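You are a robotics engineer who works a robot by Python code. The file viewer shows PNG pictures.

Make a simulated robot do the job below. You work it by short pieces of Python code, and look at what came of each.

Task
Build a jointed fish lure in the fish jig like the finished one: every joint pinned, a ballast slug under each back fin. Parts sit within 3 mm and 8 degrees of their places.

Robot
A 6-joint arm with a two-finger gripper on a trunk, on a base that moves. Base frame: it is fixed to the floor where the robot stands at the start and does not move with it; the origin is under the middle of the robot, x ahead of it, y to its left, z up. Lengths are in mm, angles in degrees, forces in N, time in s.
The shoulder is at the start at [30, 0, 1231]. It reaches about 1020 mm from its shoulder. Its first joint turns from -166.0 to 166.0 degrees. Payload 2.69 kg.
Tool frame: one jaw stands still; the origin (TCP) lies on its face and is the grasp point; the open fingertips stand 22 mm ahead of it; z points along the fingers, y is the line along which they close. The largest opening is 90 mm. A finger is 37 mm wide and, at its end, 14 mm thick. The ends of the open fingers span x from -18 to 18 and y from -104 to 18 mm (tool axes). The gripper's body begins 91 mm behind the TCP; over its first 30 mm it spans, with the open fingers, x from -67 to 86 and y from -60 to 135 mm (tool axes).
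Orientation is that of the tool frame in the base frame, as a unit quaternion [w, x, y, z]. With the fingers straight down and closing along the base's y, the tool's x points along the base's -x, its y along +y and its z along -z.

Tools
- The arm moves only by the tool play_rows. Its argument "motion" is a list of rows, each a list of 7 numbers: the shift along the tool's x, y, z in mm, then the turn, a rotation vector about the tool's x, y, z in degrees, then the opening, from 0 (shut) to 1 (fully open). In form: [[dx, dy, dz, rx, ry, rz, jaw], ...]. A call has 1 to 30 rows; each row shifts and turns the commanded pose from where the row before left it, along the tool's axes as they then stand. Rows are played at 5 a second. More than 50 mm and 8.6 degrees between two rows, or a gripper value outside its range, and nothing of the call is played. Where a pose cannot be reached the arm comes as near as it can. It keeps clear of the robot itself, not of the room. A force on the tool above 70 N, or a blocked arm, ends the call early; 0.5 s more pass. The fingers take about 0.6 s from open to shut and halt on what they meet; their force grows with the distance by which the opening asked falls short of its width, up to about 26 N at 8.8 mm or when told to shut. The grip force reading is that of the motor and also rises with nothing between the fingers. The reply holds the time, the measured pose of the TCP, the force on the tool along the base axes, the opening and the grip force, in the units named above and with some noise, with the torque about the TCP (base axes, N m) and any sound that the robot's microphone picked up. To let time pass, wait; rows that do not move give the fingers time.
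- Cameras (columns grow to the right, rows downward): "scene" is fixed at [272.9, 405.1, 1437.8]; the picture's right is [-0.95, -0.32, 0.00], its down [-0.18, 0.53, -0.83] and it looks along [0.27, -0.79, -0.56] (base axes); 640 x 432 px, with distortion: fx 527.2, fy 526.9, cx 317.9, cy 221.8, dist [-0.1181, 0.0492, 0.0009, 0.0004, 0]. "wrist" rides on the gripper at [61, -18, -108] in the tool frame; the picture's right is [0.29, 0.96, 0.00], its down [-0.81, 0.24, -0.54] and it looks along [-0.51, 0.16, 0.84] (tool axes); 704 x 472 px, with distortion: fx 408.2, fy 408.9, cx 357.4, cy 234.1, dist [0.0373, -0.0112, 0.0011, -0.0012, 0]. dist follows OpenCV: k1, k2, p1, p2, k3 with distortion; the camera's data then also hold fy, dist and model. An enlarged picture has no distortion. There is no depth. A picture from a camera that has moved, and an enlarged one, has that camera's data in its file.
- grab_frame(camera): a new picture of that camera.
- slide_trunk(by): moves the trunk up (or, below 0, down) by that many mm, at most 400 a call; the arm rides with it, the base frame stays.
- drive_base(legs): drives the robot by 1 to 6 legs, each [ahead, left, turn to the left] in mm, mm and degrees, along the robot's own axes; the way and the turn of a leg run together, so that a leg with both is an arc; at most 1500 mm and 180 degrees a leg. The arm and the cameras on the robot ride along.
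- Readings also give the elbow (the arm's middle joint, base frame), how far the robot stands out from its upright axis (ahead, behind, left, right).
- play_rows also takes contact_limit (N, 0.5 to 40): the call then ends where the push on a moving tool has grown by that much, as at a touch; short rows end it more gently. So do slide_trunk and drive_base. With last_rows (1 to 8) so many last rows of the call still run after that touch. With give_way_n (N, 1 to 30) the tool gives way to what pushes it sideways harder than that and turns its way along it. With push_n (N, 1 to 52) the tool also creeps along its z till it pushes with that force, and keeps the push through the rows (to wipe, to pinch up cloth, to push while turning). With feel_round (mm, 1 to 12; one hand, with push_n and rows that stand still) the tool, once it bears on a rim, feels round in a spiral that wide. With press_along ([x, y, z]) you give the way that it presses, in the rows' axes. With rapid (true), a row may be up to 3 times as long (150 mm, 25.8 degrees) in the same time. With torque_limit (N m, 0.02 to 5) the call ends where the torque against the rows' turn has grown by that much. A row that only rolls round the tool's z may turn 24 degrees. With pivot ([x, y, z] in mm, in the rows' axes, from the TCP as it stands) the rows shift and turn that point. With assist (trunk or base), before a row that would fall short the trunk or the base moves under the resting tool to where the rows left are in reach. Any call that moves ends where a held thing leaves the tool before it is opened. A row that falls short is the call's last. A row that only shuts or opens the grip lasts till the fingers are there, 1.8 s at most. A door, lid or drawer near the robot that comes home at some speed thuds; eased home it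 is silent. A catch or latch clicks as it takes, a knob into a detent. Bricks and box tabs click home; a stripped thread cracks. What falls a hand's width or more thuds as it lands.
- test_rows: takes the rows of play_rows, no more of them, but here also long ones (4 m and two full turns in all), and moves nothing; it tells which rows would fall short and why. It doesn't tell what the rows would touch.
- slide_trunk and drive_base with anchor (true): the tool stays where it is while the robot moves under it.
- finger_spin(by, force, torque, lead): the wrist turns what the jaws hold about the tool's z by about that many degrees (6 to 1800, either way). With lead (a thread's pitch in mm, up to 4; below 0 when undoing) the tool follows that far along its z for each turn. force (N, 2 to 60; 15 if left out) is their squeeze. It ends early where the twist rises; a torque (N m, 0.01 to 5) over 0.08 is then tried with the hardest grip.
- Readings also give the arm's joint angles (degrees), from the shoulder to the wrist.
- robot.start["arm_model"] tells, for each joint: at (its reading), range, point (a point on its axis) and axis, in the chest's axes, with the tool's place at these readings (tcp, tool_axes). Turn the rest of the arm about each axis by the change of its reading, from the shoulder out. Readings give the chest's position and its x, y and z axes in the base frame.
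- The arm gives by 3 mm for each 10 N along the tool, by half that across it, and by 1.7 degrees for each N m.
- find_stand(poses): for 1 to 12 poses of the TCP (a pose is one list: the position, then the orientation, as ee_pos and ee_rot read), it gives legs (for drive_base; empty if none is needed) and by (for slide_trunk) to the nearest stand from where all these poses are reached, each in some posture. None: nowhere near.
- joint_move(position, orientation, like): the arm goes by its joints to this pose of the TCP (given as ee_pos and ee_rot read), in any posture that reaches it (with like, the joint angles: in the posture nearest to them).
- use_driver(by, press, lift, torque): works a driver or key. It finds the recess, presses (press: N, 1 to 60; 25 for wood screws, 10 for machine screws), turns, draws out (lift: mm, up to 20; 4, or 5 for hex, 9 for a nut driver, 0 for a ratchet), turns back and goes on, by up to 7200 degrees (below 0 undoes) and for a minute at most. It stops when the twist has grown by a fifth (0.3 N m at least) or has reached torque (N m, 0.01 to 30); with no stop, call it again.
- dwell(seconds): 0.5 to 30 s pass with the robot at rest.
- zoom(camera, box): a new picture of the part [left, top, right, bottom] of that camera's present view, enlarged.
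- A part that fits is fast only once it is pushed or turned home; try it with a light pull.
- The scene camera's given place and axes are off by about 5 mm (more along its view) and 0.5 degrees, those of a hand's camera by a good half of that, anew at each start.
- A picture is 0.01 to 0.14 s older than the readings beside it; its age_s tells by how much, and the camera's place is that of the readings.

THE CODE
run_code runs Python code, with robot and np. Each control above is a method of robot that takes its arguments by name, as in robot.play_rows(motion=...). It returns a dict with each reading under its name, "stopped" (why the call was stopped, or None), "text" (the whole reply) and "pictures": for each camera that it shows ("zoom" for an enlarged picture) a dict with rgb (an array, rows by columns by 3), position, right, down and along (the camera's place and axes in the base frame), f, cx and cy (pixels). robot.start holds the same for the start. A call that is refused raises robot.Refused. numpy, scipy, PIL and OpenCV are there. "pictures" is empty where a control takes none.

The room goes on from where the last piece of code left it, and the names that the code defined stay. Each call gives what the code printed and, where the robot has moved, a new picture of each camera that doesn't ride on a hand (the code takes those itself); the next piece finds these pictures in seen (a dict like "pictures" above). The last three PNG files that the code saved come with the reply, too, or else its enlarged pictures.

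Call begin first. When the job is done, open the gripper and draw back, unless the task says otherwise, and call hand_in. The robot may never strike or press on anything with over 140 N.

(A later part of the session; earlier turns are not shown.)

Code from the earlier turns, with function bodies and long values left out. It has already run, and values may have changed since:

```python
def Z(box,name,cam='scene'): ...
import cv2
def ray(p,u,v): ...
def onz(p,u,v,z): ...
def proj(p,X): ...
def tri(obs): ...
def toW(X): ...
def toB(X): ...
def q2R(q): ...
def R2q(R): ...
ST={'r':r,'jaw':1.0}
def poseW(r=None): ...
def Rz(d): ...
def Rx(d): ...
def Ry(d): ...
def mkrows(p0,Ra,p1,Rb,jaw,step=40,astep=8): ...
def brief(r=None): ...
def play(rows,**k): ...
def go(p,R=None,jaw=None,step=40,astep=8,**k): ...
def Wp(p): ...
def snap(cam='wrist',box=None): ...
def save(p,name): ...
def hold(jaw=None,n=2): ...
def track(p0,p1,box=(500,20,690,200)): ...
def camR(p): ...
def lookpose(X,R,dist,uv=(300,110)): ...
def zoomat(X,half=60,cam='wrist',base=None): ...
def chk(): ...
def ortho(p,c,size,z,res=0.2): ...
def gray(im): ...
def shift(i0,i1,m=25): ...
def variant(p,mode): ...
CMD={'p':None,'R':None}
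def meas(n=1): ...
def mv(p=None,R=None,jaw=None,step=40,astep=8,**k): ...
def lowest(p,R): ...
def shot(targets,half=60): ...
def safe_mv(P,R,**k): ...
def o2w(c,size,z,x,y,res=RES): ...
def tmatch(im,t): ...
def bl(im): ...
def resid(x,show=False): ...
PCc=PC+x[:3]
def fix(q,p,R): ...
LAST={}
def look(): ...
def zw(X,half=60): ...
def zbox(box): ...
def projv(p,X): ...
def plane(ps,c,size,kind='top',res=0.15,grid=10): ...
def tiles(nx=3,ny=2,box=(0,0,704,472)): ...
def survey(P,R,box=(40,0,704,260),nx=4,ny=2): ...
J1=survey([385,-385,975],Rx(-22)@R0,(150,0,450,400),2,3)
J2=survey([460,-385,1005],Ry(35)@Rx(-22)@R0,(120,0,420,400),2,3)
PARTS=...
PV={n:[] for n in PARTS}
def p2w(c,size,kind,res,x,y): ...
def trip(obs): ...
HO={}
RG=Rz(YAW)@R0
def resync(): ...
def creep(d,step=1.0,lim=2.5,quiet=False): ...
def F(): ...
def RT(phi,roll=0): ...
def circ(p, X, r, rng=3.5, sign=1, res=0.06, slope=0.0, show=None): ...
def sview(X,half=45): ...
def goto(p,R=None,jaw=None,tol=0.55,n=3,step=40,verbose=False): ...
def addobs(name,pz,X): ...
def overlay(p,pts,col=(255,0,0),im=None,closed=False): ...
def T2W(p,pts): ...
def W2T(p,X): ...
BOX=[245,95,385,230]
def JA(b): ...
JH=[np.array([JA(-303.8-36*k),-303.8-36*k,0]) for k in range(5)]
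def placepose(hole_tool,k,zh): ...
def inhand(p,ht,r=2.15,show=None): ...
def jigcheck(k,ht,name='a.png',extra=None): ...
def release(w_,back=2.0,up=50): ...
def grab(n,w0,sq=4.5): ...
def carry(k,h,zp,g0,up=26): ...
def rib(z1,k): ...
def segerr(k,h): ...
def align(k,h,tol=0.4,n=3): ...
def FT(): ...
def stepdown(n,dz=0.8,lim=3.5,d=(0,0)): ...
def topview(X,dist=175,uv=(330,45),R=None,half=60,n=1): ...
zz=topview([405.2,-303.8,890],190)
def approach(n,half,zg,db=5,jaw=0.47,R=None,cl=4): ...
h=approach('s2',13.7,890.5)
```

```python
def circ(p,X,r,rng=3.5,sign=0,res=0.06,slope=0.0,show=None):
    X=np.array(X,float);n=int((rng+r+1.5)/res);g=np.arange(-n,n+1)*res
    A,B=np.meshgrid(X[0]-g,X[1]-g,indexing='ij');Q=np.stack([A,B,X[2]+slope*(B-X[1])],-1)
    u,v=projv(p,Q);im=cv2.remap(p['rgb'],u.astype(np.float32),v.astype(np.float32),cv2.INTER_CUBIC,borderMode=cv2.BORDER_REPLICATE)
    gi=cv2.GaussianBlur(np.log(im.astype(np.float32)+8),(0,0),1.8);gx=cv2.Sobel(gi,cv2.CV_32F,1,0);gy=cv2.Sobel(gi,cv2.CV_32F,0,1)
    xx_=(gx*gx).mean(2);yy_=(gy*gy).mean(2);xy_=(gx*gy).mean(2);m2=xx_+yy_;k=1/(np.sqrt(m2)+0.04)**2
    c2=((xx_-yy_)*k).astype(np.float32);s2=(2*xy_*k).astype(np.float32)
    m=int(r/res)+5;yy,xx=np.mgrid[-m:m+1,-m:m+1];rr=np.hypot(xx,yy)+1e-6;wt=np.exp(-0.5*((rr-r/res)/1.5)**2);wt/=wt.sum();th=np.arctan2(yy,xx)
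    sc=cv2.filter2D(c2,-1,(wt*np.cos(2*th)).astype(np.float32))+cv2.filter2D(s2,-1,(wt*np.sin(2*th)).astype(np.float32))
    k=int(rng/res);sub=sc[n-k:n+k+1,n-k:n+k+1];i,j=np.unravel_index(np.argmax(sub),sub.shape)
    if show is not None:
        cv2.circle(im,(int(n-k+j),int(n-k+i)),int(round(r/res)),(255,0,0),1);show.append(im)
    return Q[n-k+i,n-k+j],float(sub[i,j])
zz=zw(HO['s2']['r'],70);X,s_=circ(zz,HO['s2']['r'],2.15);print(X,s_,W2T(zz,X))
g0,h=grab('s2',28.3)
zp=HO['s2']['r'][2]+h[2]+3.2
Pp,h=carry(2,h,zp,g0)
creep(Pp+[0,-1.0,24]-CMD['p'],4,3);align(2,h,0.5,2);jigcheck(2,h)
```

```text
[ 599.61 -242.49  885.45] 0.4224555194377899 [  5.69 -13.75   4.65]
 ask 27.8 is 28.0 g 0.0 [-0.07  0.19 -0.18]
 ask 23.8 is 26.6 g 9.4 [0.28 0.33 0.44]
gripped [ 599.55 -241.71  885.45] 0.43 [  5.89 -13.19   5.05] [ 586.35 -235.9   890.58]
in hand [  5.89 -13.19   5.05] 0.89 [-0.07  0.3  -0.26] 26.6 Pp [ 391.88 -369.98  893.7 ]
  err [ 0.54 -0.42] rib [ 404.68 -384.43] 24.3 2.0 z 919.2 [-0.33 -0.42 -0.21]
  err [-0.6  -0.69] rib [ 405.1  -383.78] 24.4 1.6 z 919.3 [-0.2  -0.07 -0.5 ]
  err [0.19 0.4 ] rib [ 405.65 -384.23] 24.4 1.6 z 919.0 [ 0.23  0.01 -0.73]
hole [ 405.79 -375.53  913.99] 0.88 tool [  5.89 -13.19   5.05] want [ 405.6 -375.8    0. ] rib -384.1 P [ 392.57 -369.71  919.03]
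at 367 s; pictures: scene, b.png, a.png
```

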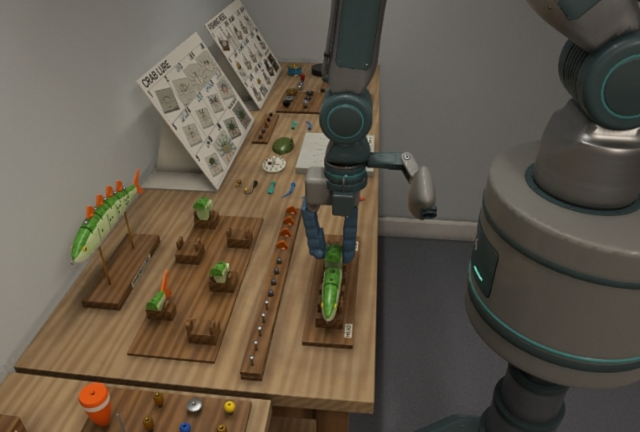

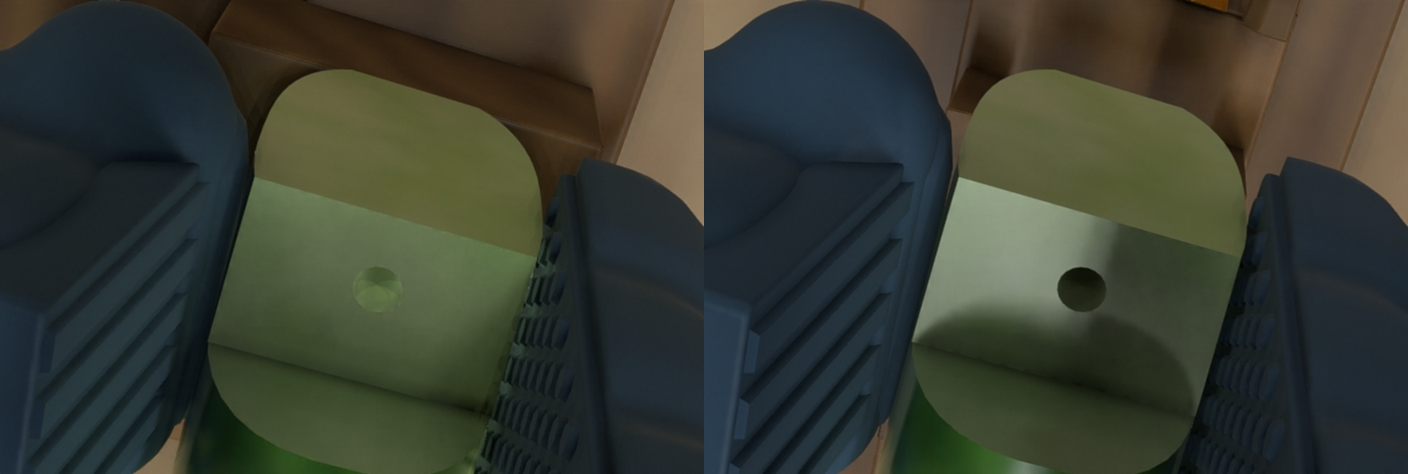

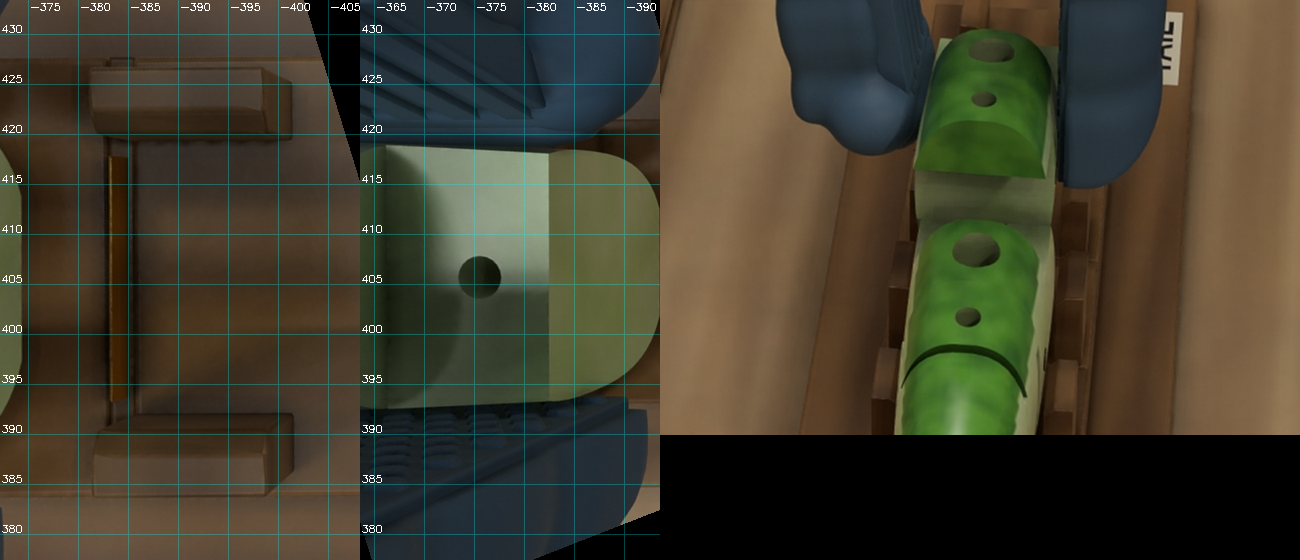

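```python
def lower(k,h,zp):
    t=creep([0,0,zp+8-LAST['p'][2]],2.0,2.5);align(k,h,0.45,2)
    t=creep([0,0,-11],0.7,3.0);segerr(k,h);print('expected z',zp,t)
    stepdown(3,0.8,3.0);e=segerr(k,h);jigcheck(k,h);return e
lower(2,h,zp)
```

```text
err [0.19 0.45] rib [ 405.6  -384.53] 24.2 1.8 z 900.2 [-0.21  0.03 -0.21]
  touch: stopped in row 7: the force on the tool changed by as much as was asked; the commanded pos p [ 391.89 -370.71  897.72] F [ 1.06  0.17 -0.1 ] mean [-0.38 -0.63 -0.46]
  err [-0.  -0.1] rib [ 405.1  -384.68] 24.5 1.8 z 897.7 [ 0.01 -0.33 -0.11]
expected z 893.7003960728158 True
   z 898.1 cmd 896.9 [ 0.16 -0.26 -0.48] [-0.01  0.01  0.02]
   z 896.3 cmd 896.1 [ 0.14 -2.46 -0.17] [-0.06 -0.01 -0.01]
   z 895.3 cmd 895.3 [-0.42 -2.4   0.3 ] [-0.1  -0.02 -0.01]
  err [0.4  0.47] rib [ 404.57 -384.03] 24.5 1.9 z 895.3 [-0.14 -2.33  0.17]
hole [ 404.94 -375.2   890.24] 0.83 tool [  5.65 -13.01   5.05] want [ 405.6 -375.8    0. ] rib -384.1 P [ 391.89 -369.64  895.29]
at 379 s; pictures: scene, a.png
```

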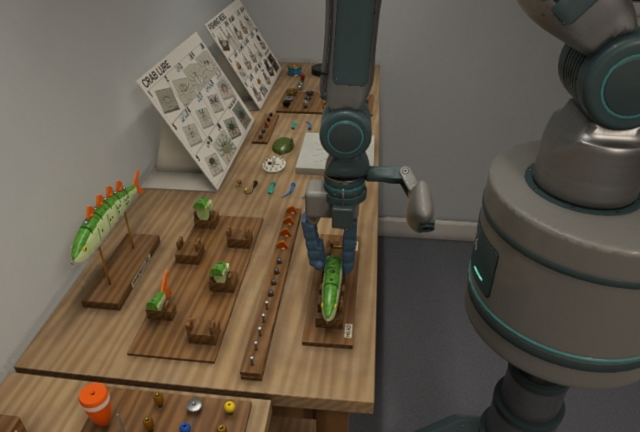

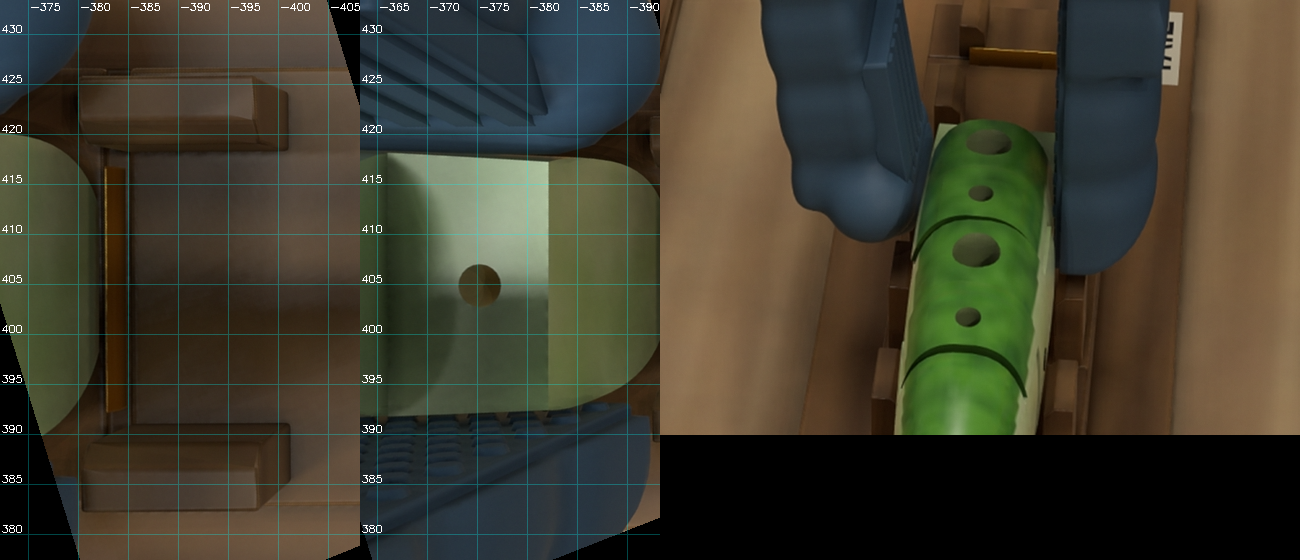

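```python
stepdown(1,0.6,3.0,(-0.3,-0.6));stepdown(3,0.7,2.5);segerr(2,h)
```

```text
z 895.5 cmd 894.7 [ 0.1  -0.16 -0.22] [-0.   -0.02 -0.03]
   z 895.4 cmd 894.0 [-0.08 -0.45  2.82] [ 0.08 -0.04  0.  ]
  err [-0.69  0.11] rib [ 405.82 -384.58] 24.6 1.8 z 895.4 [-0.05 -0.3   2.84]
at 383 s; pictures: scene, 941_zoom.png, 942_zoom.png
```

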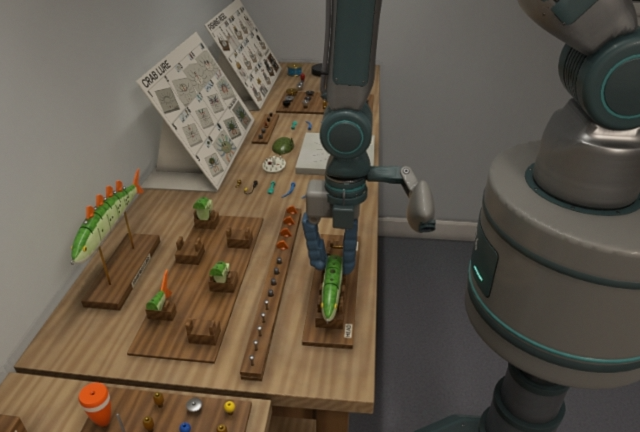

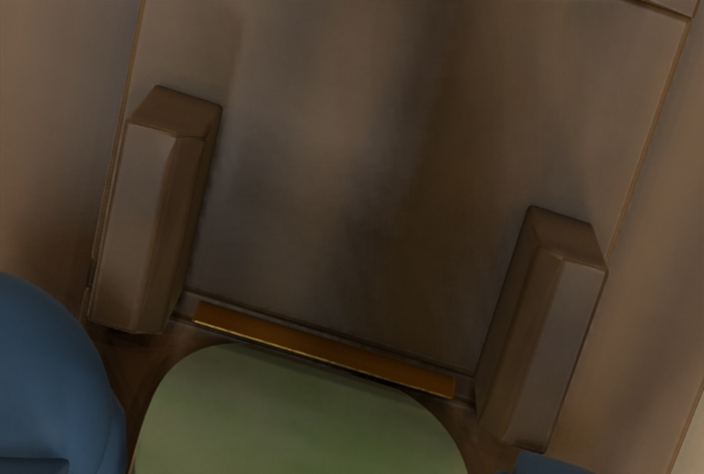

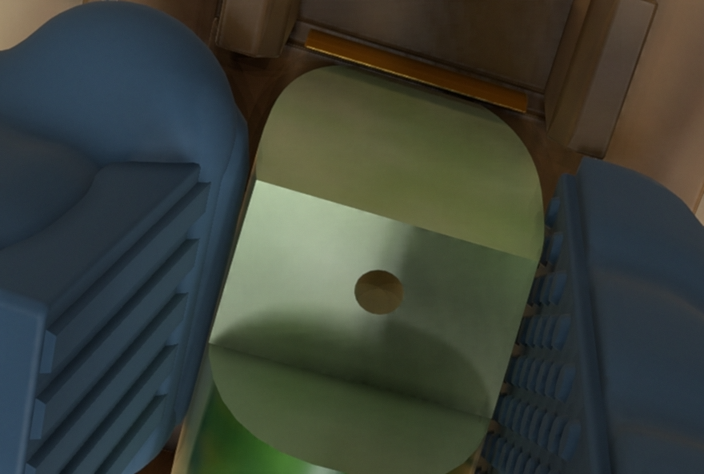

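```python
def center(k,h,n=4,tol=0.3):
    e=segerr(k,h)
    for i in range(n):
        if abs(e[0])<tol and abs(e[1])<0.45: break
        f=toW(ST['r']['mean force'])
        dz=0.7 if f[2]>0.5 else (-0.3 if i%2 else 0.3)
        mv(CMD['p']+[-0.8*e[0],-0.6*e[1],dz]);e=segerr(k,h)
center(2,h)
release(37);mv(CMD['p']+[0,0,20])
def joint(k,z,name='a.png'):
    zz=topview([JH[k][0],JH[k][1],z],190)
    z2=zw([JH[k][0],JH[k][1]-10,z],120)
    save(np.hstack([plane(zz,[JH[k][0],JH[k][1],z],(20,40),'top',0.07,0),plane(z2,[405.5,JH[k][1]-8,z],(70,40),'top',0.07,5)]),name);print('cam off',zz['position']-JH[k])
joint(1,893)
```

```text
err [-0.73  0.11] rib [ 405.85 -384.63] 24.6 1.8 z 895.4 [-0.54 -0.41  2.69]
  err [0.24 0.09] rib [ 405.77 -384.38] 24.5 1.8 z 895.6 [ 0.4  -0.43  0.53]
cam off [   0.92    0.15 1083.71]
at 392 s; pictures: scene, a.png
```

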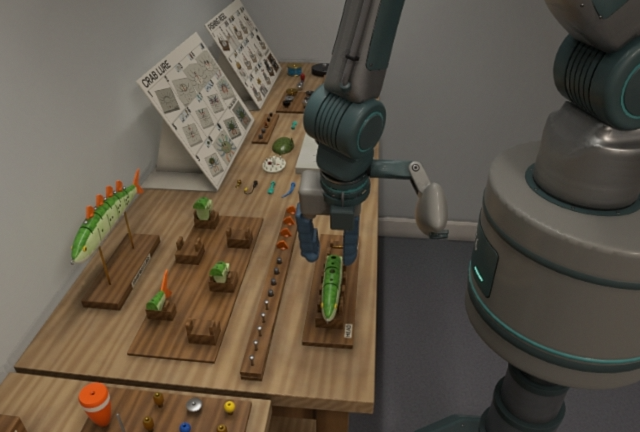

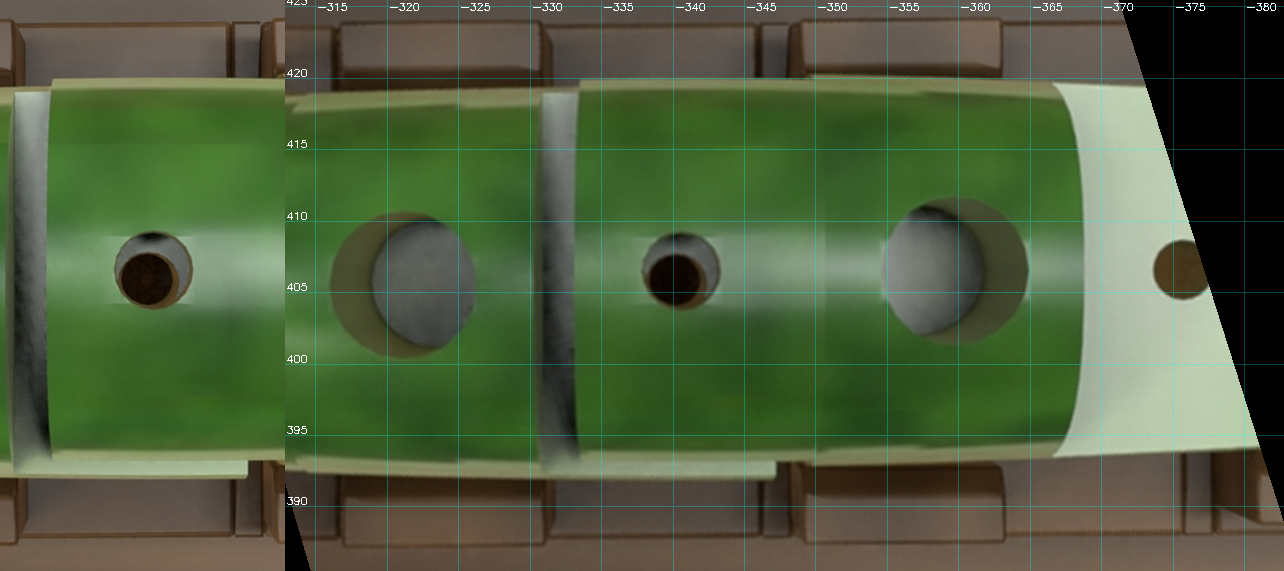

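```python
mv(CMD['p']+[0,0,10],RG)
h=approach('s3',12.5,887.5,jaw=0.44)
```

```text
seen [ 686.58 -555.21  875.69] 0.76 model [ 686.16 -555.75  875.69] P [ 670.07 -549.61  922.14]
seen [ 686.4  -555.45  875.69] 0.65 tool [  6.2  -15.34  10.44] P [ 671.03 -549.34  886.14] [-0.12  0.25 -0.06]
shift 2.8717932243093856
seen [ 686.76 -555.39  875.69] 0.64 tool [  6.14 -12.53  11.03] [-0.23 -0.47  0.05]
at 405 s; pictures: scene, b.png
```

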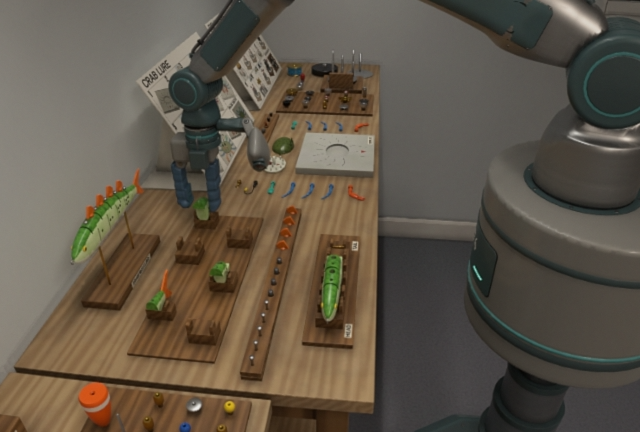

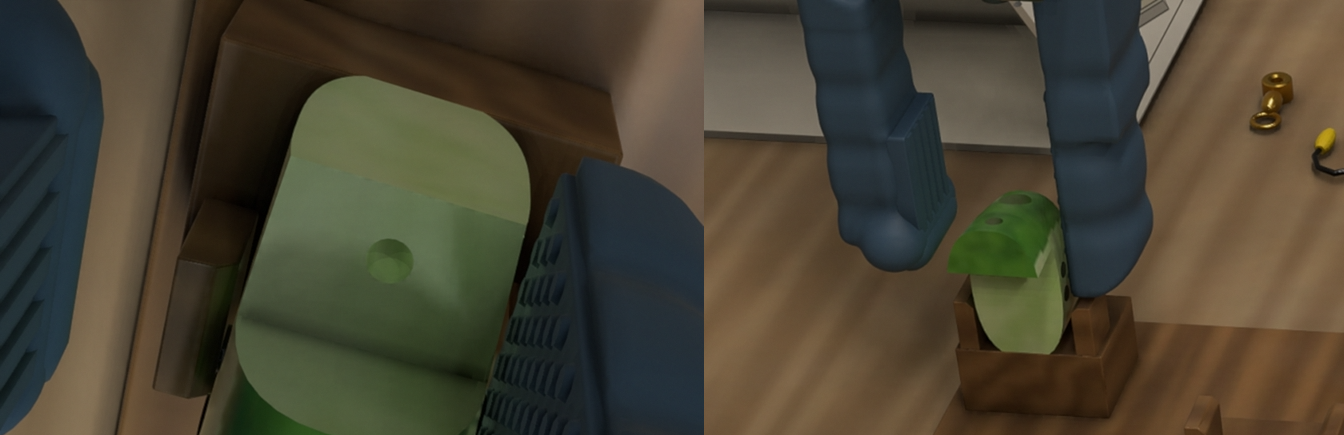

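```python
g0,h=grab('s3',25.8,4.8)
zp=HO['s3']['r'][2]+h[2]+3.5
Pp,h=carry(3,h,zp,g0)
creep(Pp+[0,-1.0,22]-CMD['p'],4,3);align(3,h,0.5,2);jigcheck(3,h)
```

```text
ask 25.3 is 25.0 g 0.3 [-0.01 -0.13 -0.07]
 ask 21.0 is 24.4 g 8.4 [-0.11  0.15 -0.16]
gripped [ 685.98 -554.25  875.69] 0.67 [  5.89 -11.85  11.45] [ 674.04 -548.47  887.11]
in hand [  5.95 -11.85  11.45] 0.85 [-0.08  0.43 -0.7 ] 24.1 Pp [ 393.42 -405.98  890.64]
  err [-1.17 -1.11] rib [ 406.15 -420.03] 23.8 1.7 z 911.8 [ 0.5  -0.03 -0.12]
  err [-0.26 -0.54] rib [ 405.82 -420.88] 23.9 1.8 z 912.3 [ 0.    0.33 -0.2 ]
  err [-0.26 -0.49] rib [ 405.88 -420.88] 23.9 1.8 z 912.3 [ 0.19 -0.27 -0.33]
hole [ 405.57 -413.12  900.9 ] 0.83 tool [  6.01 -11.85  11.45] want [ 405.81 -411.8     0.  ] rib -420.1 P [ 393.69 -407.15  912.35]
at 425 s; pictures: scene, b.png, a.png
```

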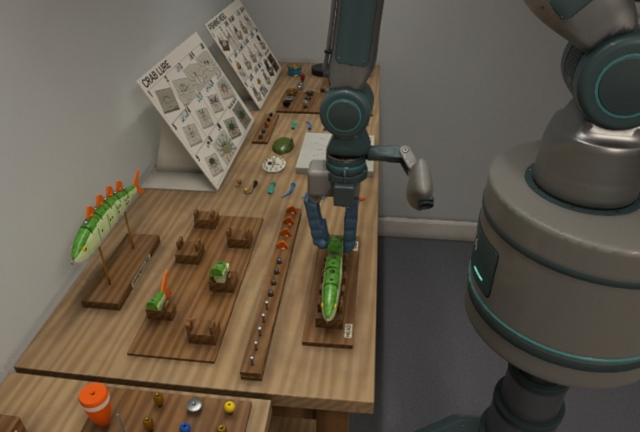

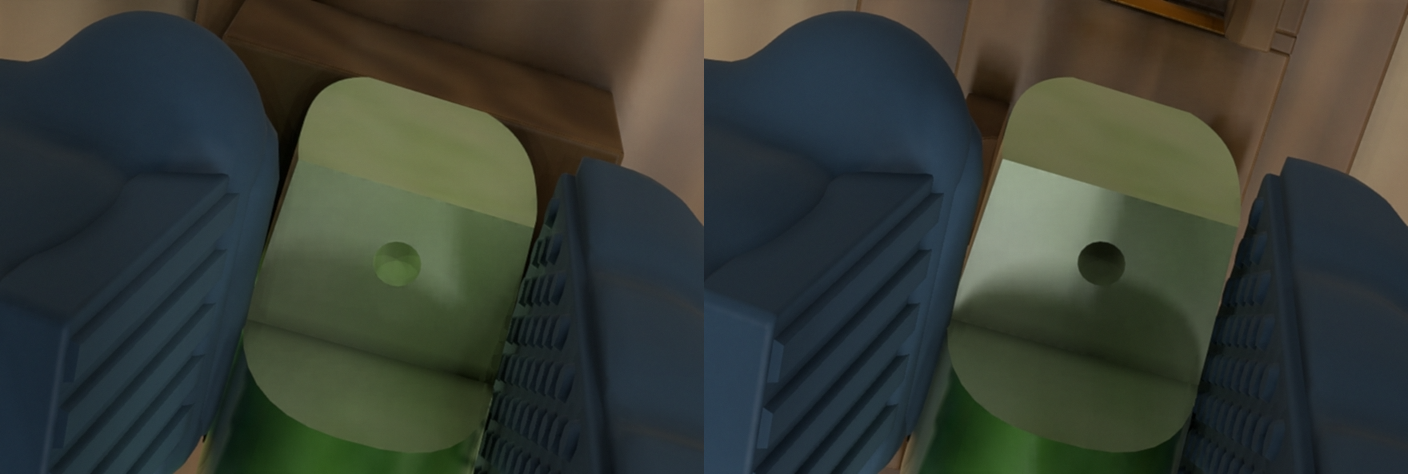

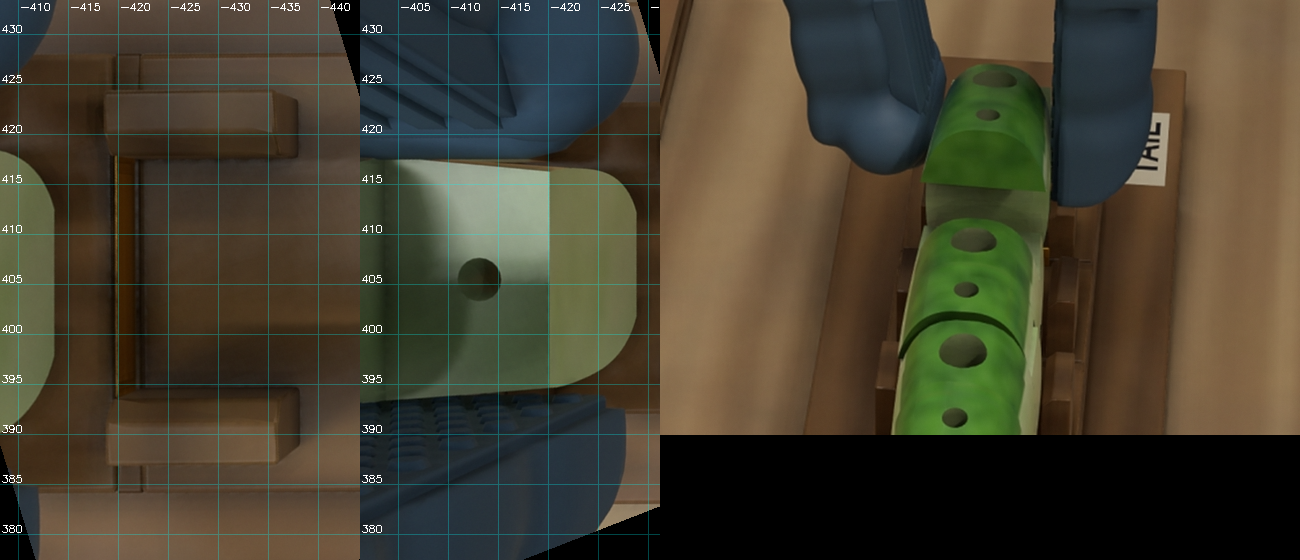

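```python
def seat(k,h,zp):
    t=creep([0,0,zp+8-LAST['p'][2]],2.0,2.5);align(k,h,0.45,2)
    t=creep([0,0,-11],0.7,3.0);segerr(k,h);print('expected z',zp,t)
    for i in range(7):
        f,tq=FT();print('   ',round(poseW()[0][2],1),f,tq)
        if f[2]>2.0: break
        mv(CMD['p']+[np.clip(0.2*f[0],-0.6,0.6)*(abs(f[0])>1),np.clip(0.25*f[1],-0.6,0.6)*(abs(f[1])>1),-0.7])
    e=segerr(k,h);jigcheck(k,h);return e
seat(3,h,zp)
```

```text
err [0.12 0.27] rib [ 405.88 -421.08] 23.8 1.8 z 896.8 [-0.09  0.28 -0.3 ]
  touch: stopped in row 12: the force on the tool changed by as much as was asked; the commanded po p [ 393.22 -405.75  890.5 ] F [-0.24 -0.15  0.9 ] mean [-0.39 -0.14  1.26]
  err [-0.49  0.28] rib [ 405.57 -420.23] 24.0 1.9 z 890.5 [-0.09  0.05  0.77]
expected z 890.6372514000175 True
    891.4 [-0.01 -0.15  0.7 ] [0.   0.   0.04]
    891.3 [-0.65 -1.7   0.18] [-0.08  0.03  0.02]
    891.2 [-0.53  0.14  3.31] [ 0.06 -0.    0.01]
  err [0.37 0.26] rib [ 405.15 -420.28] 24.2 1.9 z 891.3 [0.04 0.2  3.09]
hole [ 405.5  -411.78  879.91] 0.81 tool [  5.95 -11.79  11.45] want [ 405.81 -411.8     0.  ] rib -420.1 P [ 393.67 -405.9   891.34]
at 437 s; pictures: scene, a.png
```

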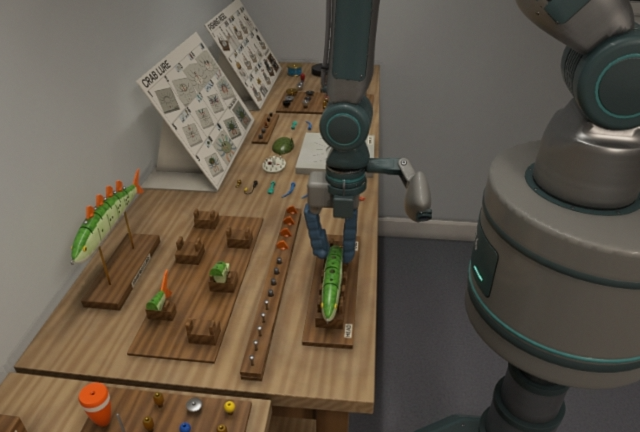

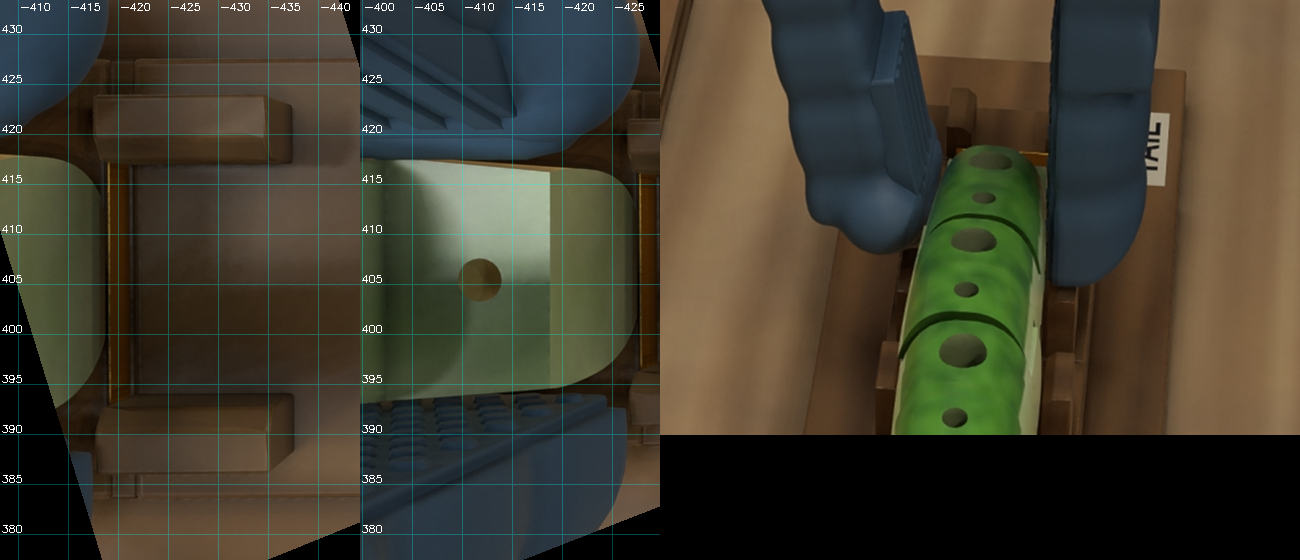

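```python
release(35);mv(CMD['p']+[0,0,25]);joint(2,890)
def tp(n,a,b): return trip([(PV[n][i]['position'],p2w(PARTS[n],(90,60),'top',0.18,pp[0]%500,pp[1]%333)) for i,pp in enumerate((a,b))])
print('s4 cheek',tp('s4',(1224,265),(1216,299)));print('tail cheek',tp('tail',(711,252),(699,287)))
print('tail end top',tp('tail',(841,170),(836,183)))
def tj(a,b): return trip([(J['b']['position'],p2w([405,-380,851.2],(240,56),'top',0.16,pp[0],pp[1]%350)) for J,pp in((J1,a),(J2,b))])
print('jig cheeks',tj((1016,55),(1014,453)),tj((1252,73),(1249,457)),tj((780,40),(777,452)),tj((535,32),(532,455)))
```

```text
cam off [  -0.9    -0.94 1079.82]
s4 cheek (array([ 582.22, -339.53,  859.58]), array([0.04, 0.04]))
tail cheek (array([ 669.83, -259.46,  856.6 ]), array([0.39, 0.39]))
tail end top (array([ 684.73, -285.67,  865.25]), array([0.17, 0.17]))
jig cheeks (array([ 422.97, -421.32,  863.66]), array([0.17, 0.17])) (array([ 420.51, -457.95,  860.19]), array([0.25, 0.25])) (array([ 424.91, -385.59,  867.04]), array([0.23, 0.23])) (array([ 425.83, -349.48,  869.62]), array([0.21, 0.21]))
at 445 s; pictures: scene, a.png
```

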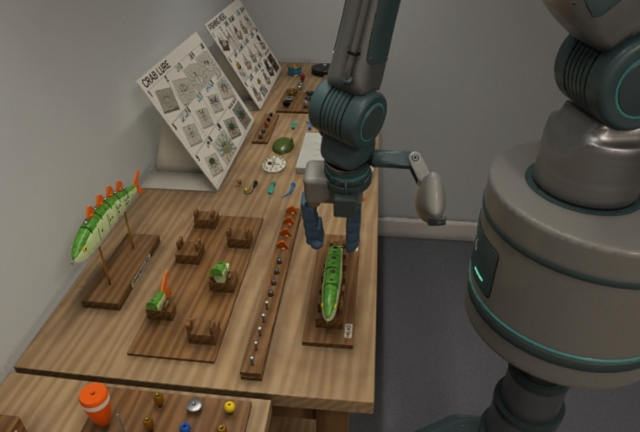

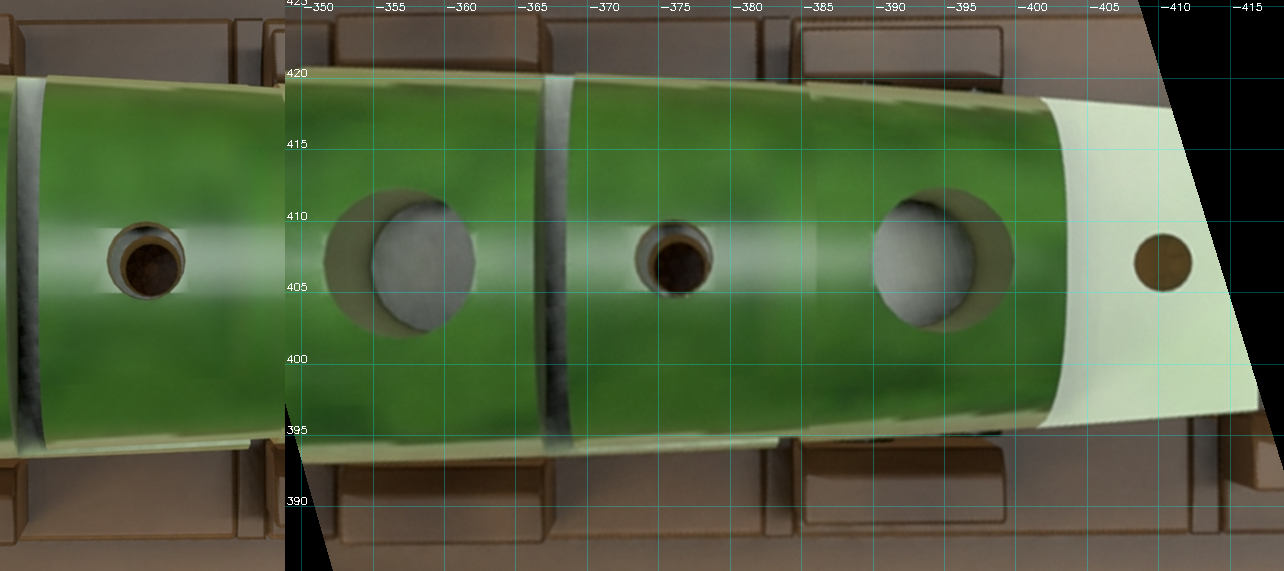

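```python
mv(CMD['p']+[0,0,10],RG)
h=approach('s4',10.4,884.0,db=5.5,jaw=0.40)
```

```text
seen [ 601.15 -366.33  864.35] 0.82 model [ 599.83 -365.79  864.35] P [ 586.14 -360.87  918.24]
seen [ 600.01 -366.33  864.35] 0.61 tool [  5.6  -14.2   19.04] P [ 585.9  -360.88  883.5 ] [ 0.24 -0.23  0.13]
shift 3.7087209977811426
seen [ 600.85 -365.61  864.35] 0.6 tool [  4.11 -11.01  20.  ] [ 0.1  -0.05  0.17]
at 458 s; pictures: scene, b.png
```

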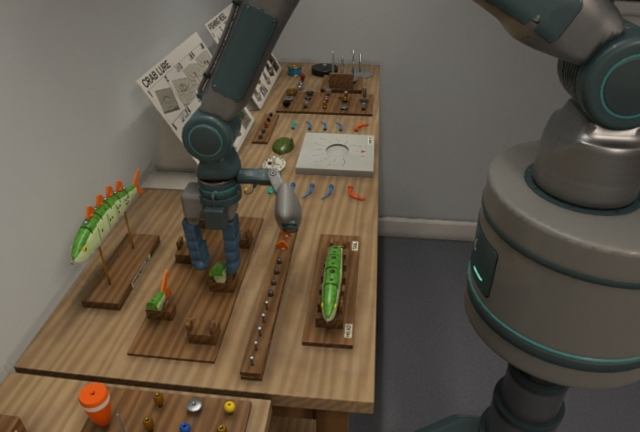

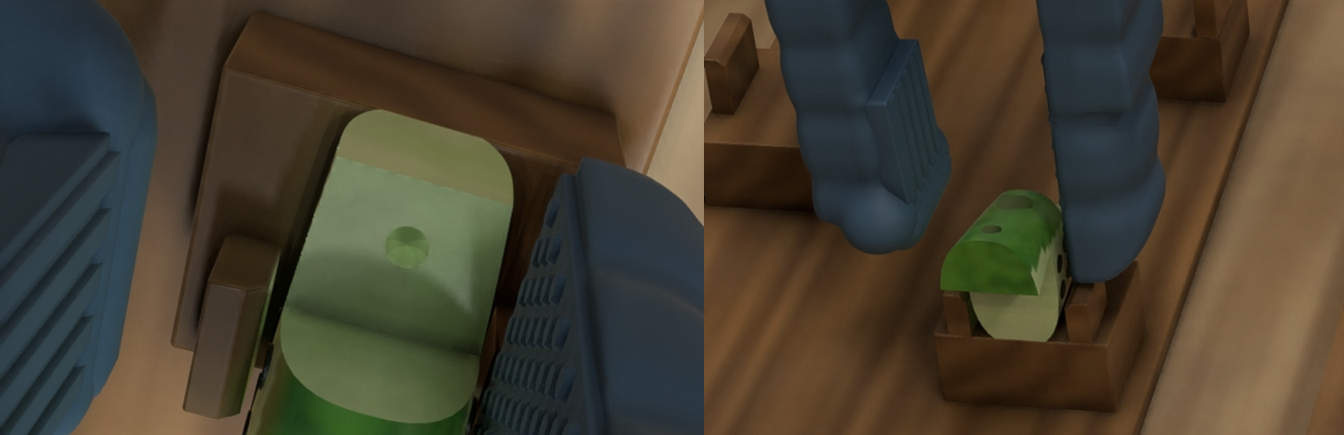

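```python
mv(CMD['p']+[0.9,2.2,-0.5]);print(F())
g0,h=grab('s4',21.8,5.2)
zp=HO['s4']['r'][2]+h[2]+3.8
Pp,h=carry(4,h,zp,g0)
creep(Pp+[0,-1.0,19]-CMD['p'],4,3);jigcheck(4,h);segerr(4,h)
```

```text
[ 0.25 -0.    0.19]
 ask 21.3 is 21.3 g 0.1 [-0.38 -0.04  0.12]
 ask 16.6 is 19.0 g 6.9 [ 0.11 -0.04  0.27]
gripped [ 598.99 -366.03  864.35] 0.55 [ 6.33 -9.34 19.21] [ 589.6  -359.87  883.59]
in hand [ 6.39 -9.34 19.21] 0.76 [-0.26 -0.2  -0.55] 19.0 Pp [ 396.14 -441.52  887.36]
hole [ 406.09 -449.44  886.97] 0.83 tool [ 6.39 -9.34 19.21] want [ 406.01 -447.8     0.  ] rib -456.1 P [ 396.79 -443.1   906.21]
  err [ 0.69 -0.81] rib [ 405.4  -456.93] 18.0 1.6 z 906.2 [-0.32 -0.24  0.05]
at 476 s; pictures: scene, b.png, a.png
```

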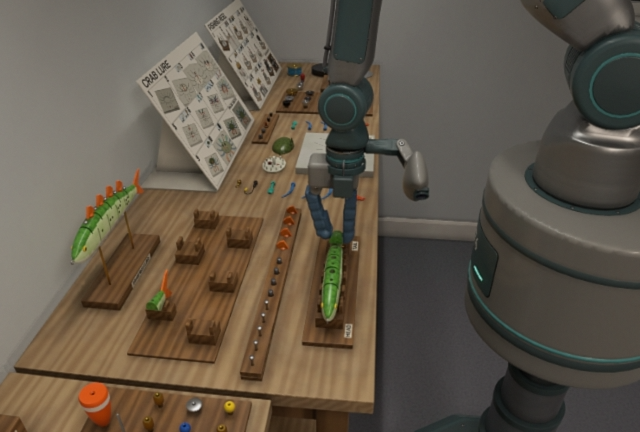

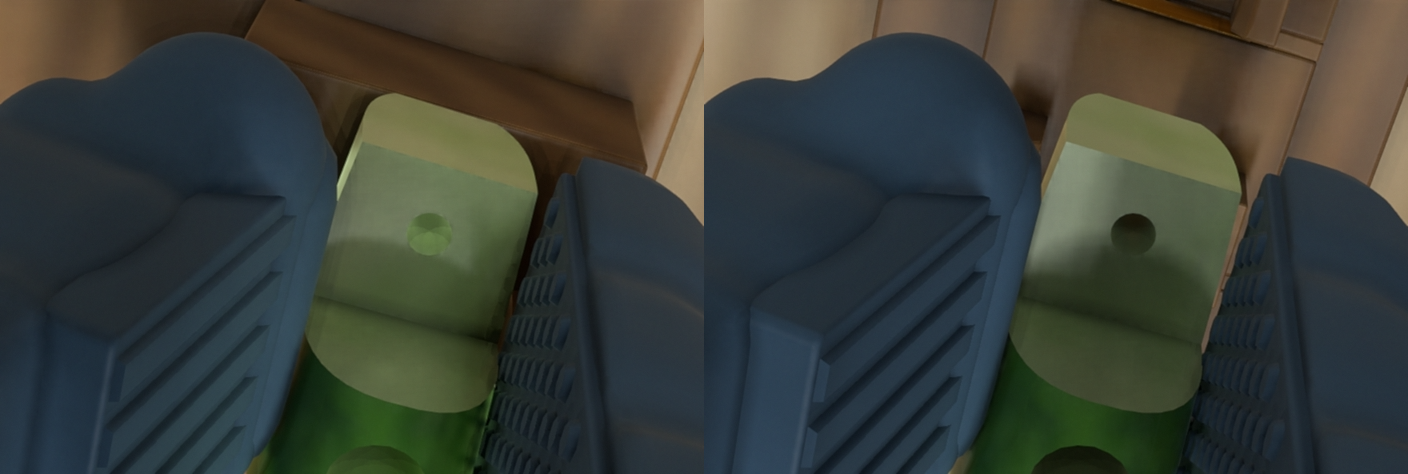

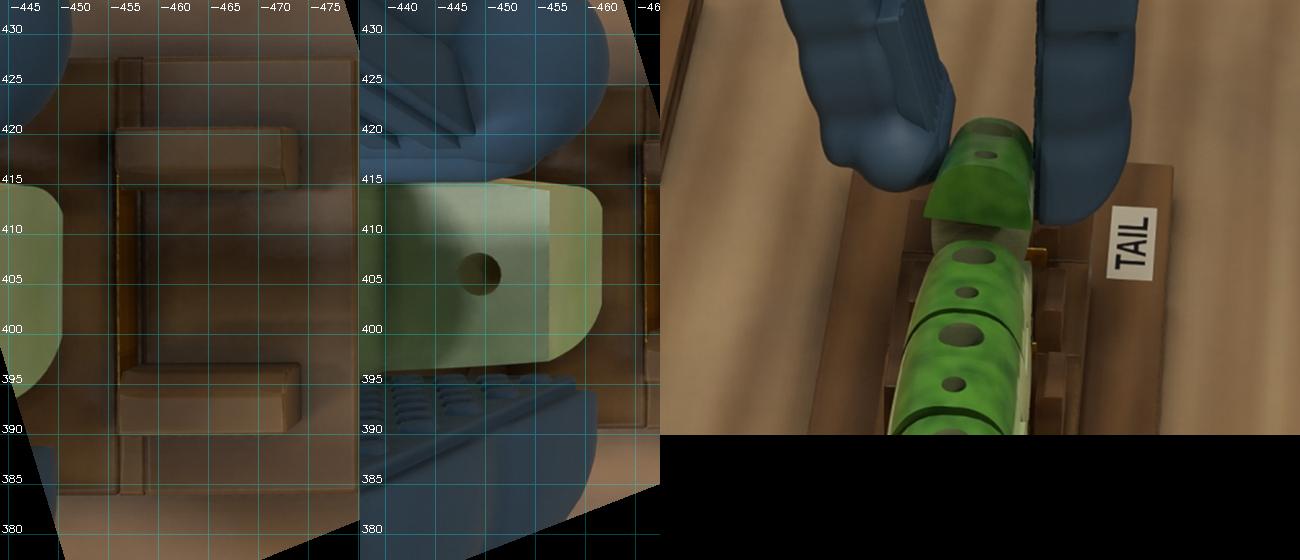

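```python
sv=sview([405,-420,895],50)
g=zbox([265,100,385,260])
save(np.hstack([plane(sv,[405.5,-406,900],(50,50),'front',0.08,5),plane(g,[405.5,-440,887],(50,50),'top',0.08,5)]),'a.png')
```

```text
at 476 s; pictures: a.png
```

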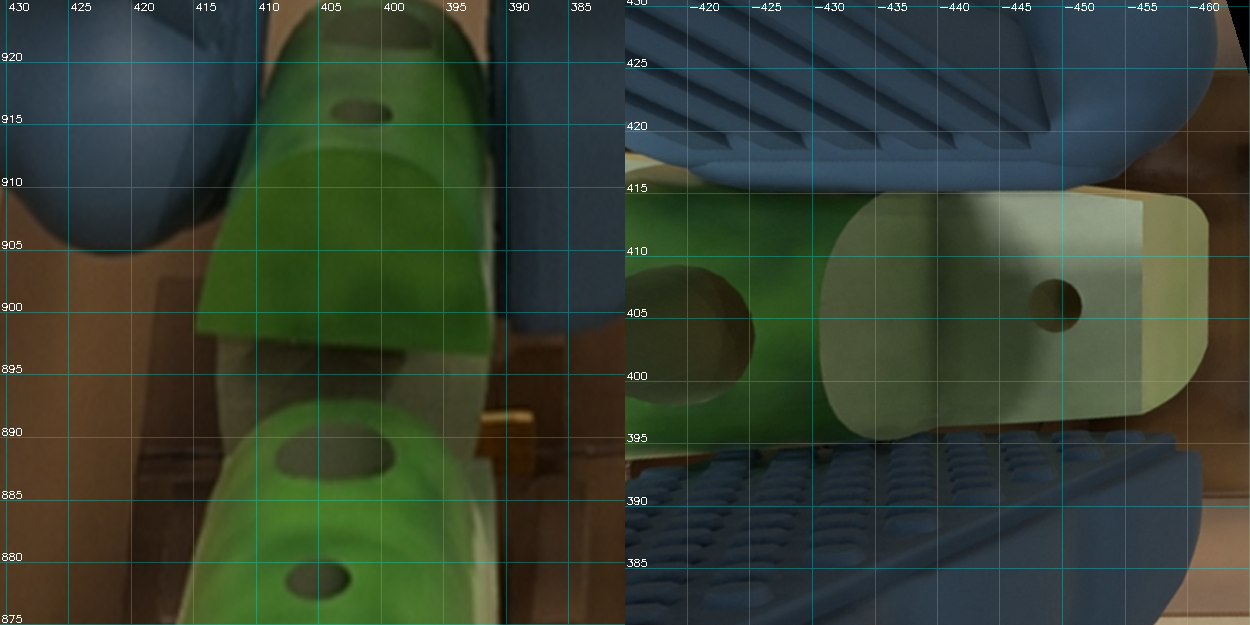

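```python
R4=RT(4.9)
Xh=CMD['p']+CMD['R']@h
mv(Xh-R4@h+[-0.3,0.6,0],R4)
def inhand(p,ht,r=2.15,show=None):
    X,s_=circ(p,T2W(p,ht),r,2.5,show=show);return W2T(p,X),s_
align(4,h,0.5,2)
sv=sview([405,-420,895],50)
save(plane(sv,[405.5,-406,900],(50,50),'front',0.08,5),'b.png');jigcheck(4,h)
```

```text
err [ 0.84 -0.21] rib [ 404.3  -456.43] 18.2 1.7 z 906.5 [-0.3   0.1  -0.49]
  err [ 0.69 -0.2 ] rib [ 404.4  -456.43] 18.4 1.7 z 906.4 [ 0.19 -0.31  0.23]
  err [-0.56  0.24] rib [ 405.35 -456.28] 18.6 1.8 z 906.4 [ 0.44  0.08 -0.05]
hole [ 404.74 -447.73  886.42] 0.85 tool [ 6.33 -9.34 19.21] want [ 406.01 -447.8     0.  ] rib -456.1 P [ 396.96 -441.58  906.37]
at 481 s; pictures: scene, b.png, a.png
```

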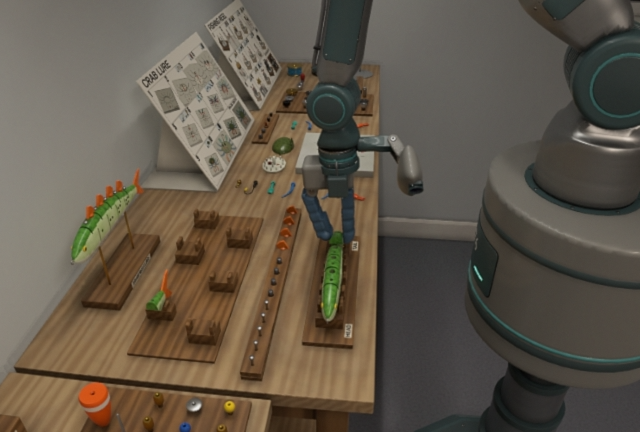

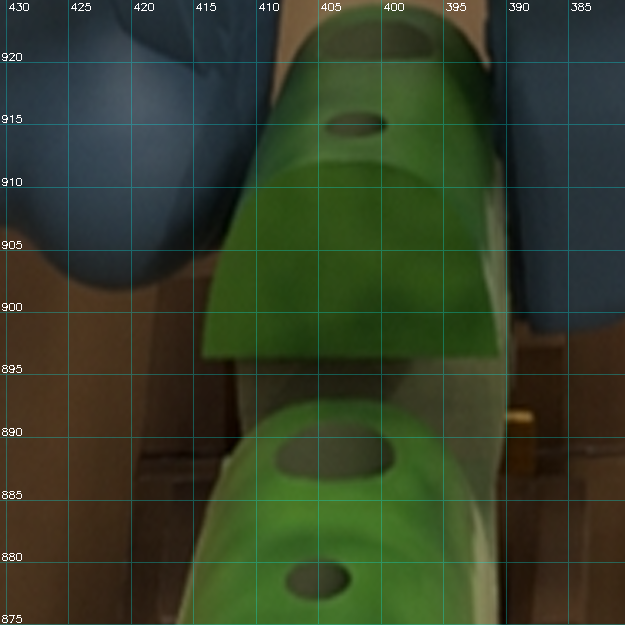

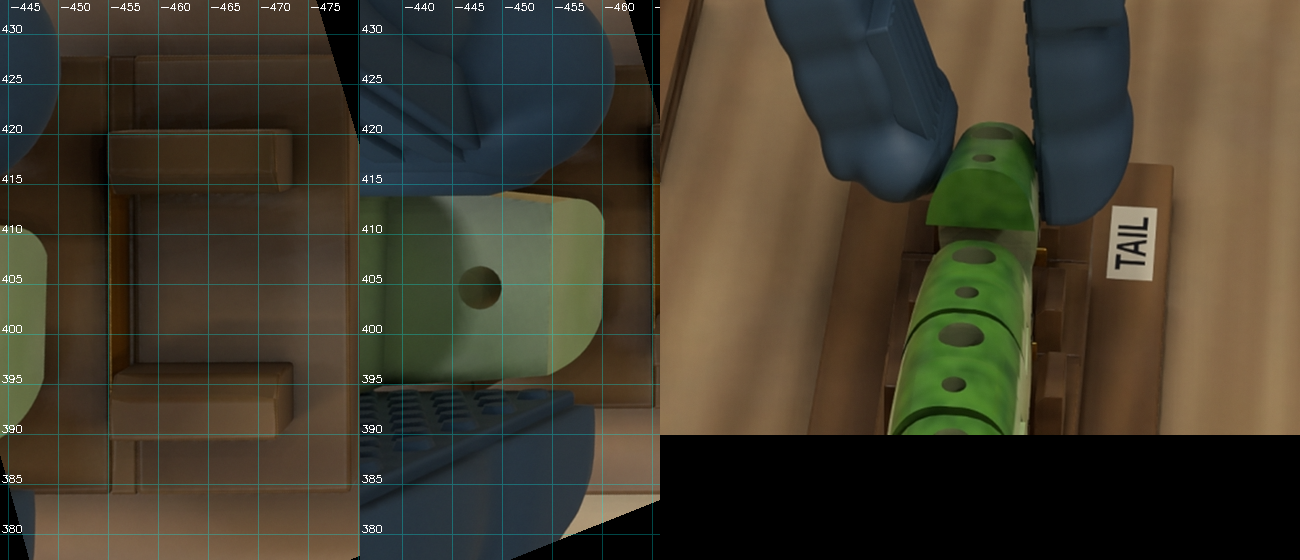

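```python
_rib=rib
def rib(z1,k):
    X,L,T_=_rib(z1,k)
    return X+[{3:0.3,4:0.6}.get(k,0),0,0],L,T_
R4=RT(4.4,1.1)
Xh=CMD['p']+CMD['R']@h
mv(Xh-R4@h+[0.9,0,0],R4);align(4,h,0.5,2)
zp=zp+0.7
seat(4,h,zp)
```

```text
err [-0.02 -0.14] rib [ 405.9  -456.13] 18.6 1.7 z 906.8 [0.26 0.02 0.04]
  err [-0.25 -0.05] rib [ 406.18 -456.38] 18.0 1.8 z 896.2 [-0.05 -0.16 -0.39]
  touch: stopped in row 14: the force on the tool changed by as much as was asked; the commanded po p [ 397.85 -441.88  888.02] F [-0.61 -0.89  0.5 ] mean [-0.33 -0.61  0.46]
  err [0.65 0.2 ] rib [ 405.33 -456.33] 18.1 1.9 z 888.0 [-0.22 -0.8   0.45]
expected z 888.0600937346302 True
    888.8 [ 0.06 -0.59  0.65] [-0.02  0.    0.02]
    888.8 [ 0.05 -0.87  0.46] [-0.02 -0.02 -0.02]
    888.7 [-0.08 -1.37  3.25] [ 0.   -0.03 -0.02]
  err [0.65 0.22] rib [ 405.25 -456.38] 18.0 1.9 z 887.9 [-0.1  -1.6   3.34]
hole [ 405.85 -447.85  868.04] 0.82 tool [ 6.33 -9.28 19.21] want [ 406.01 -447.8     0.  ] rib -456.1 P [ 397.83 -441.86  887.91]
at 495 s; pictures: scene, a.png
```

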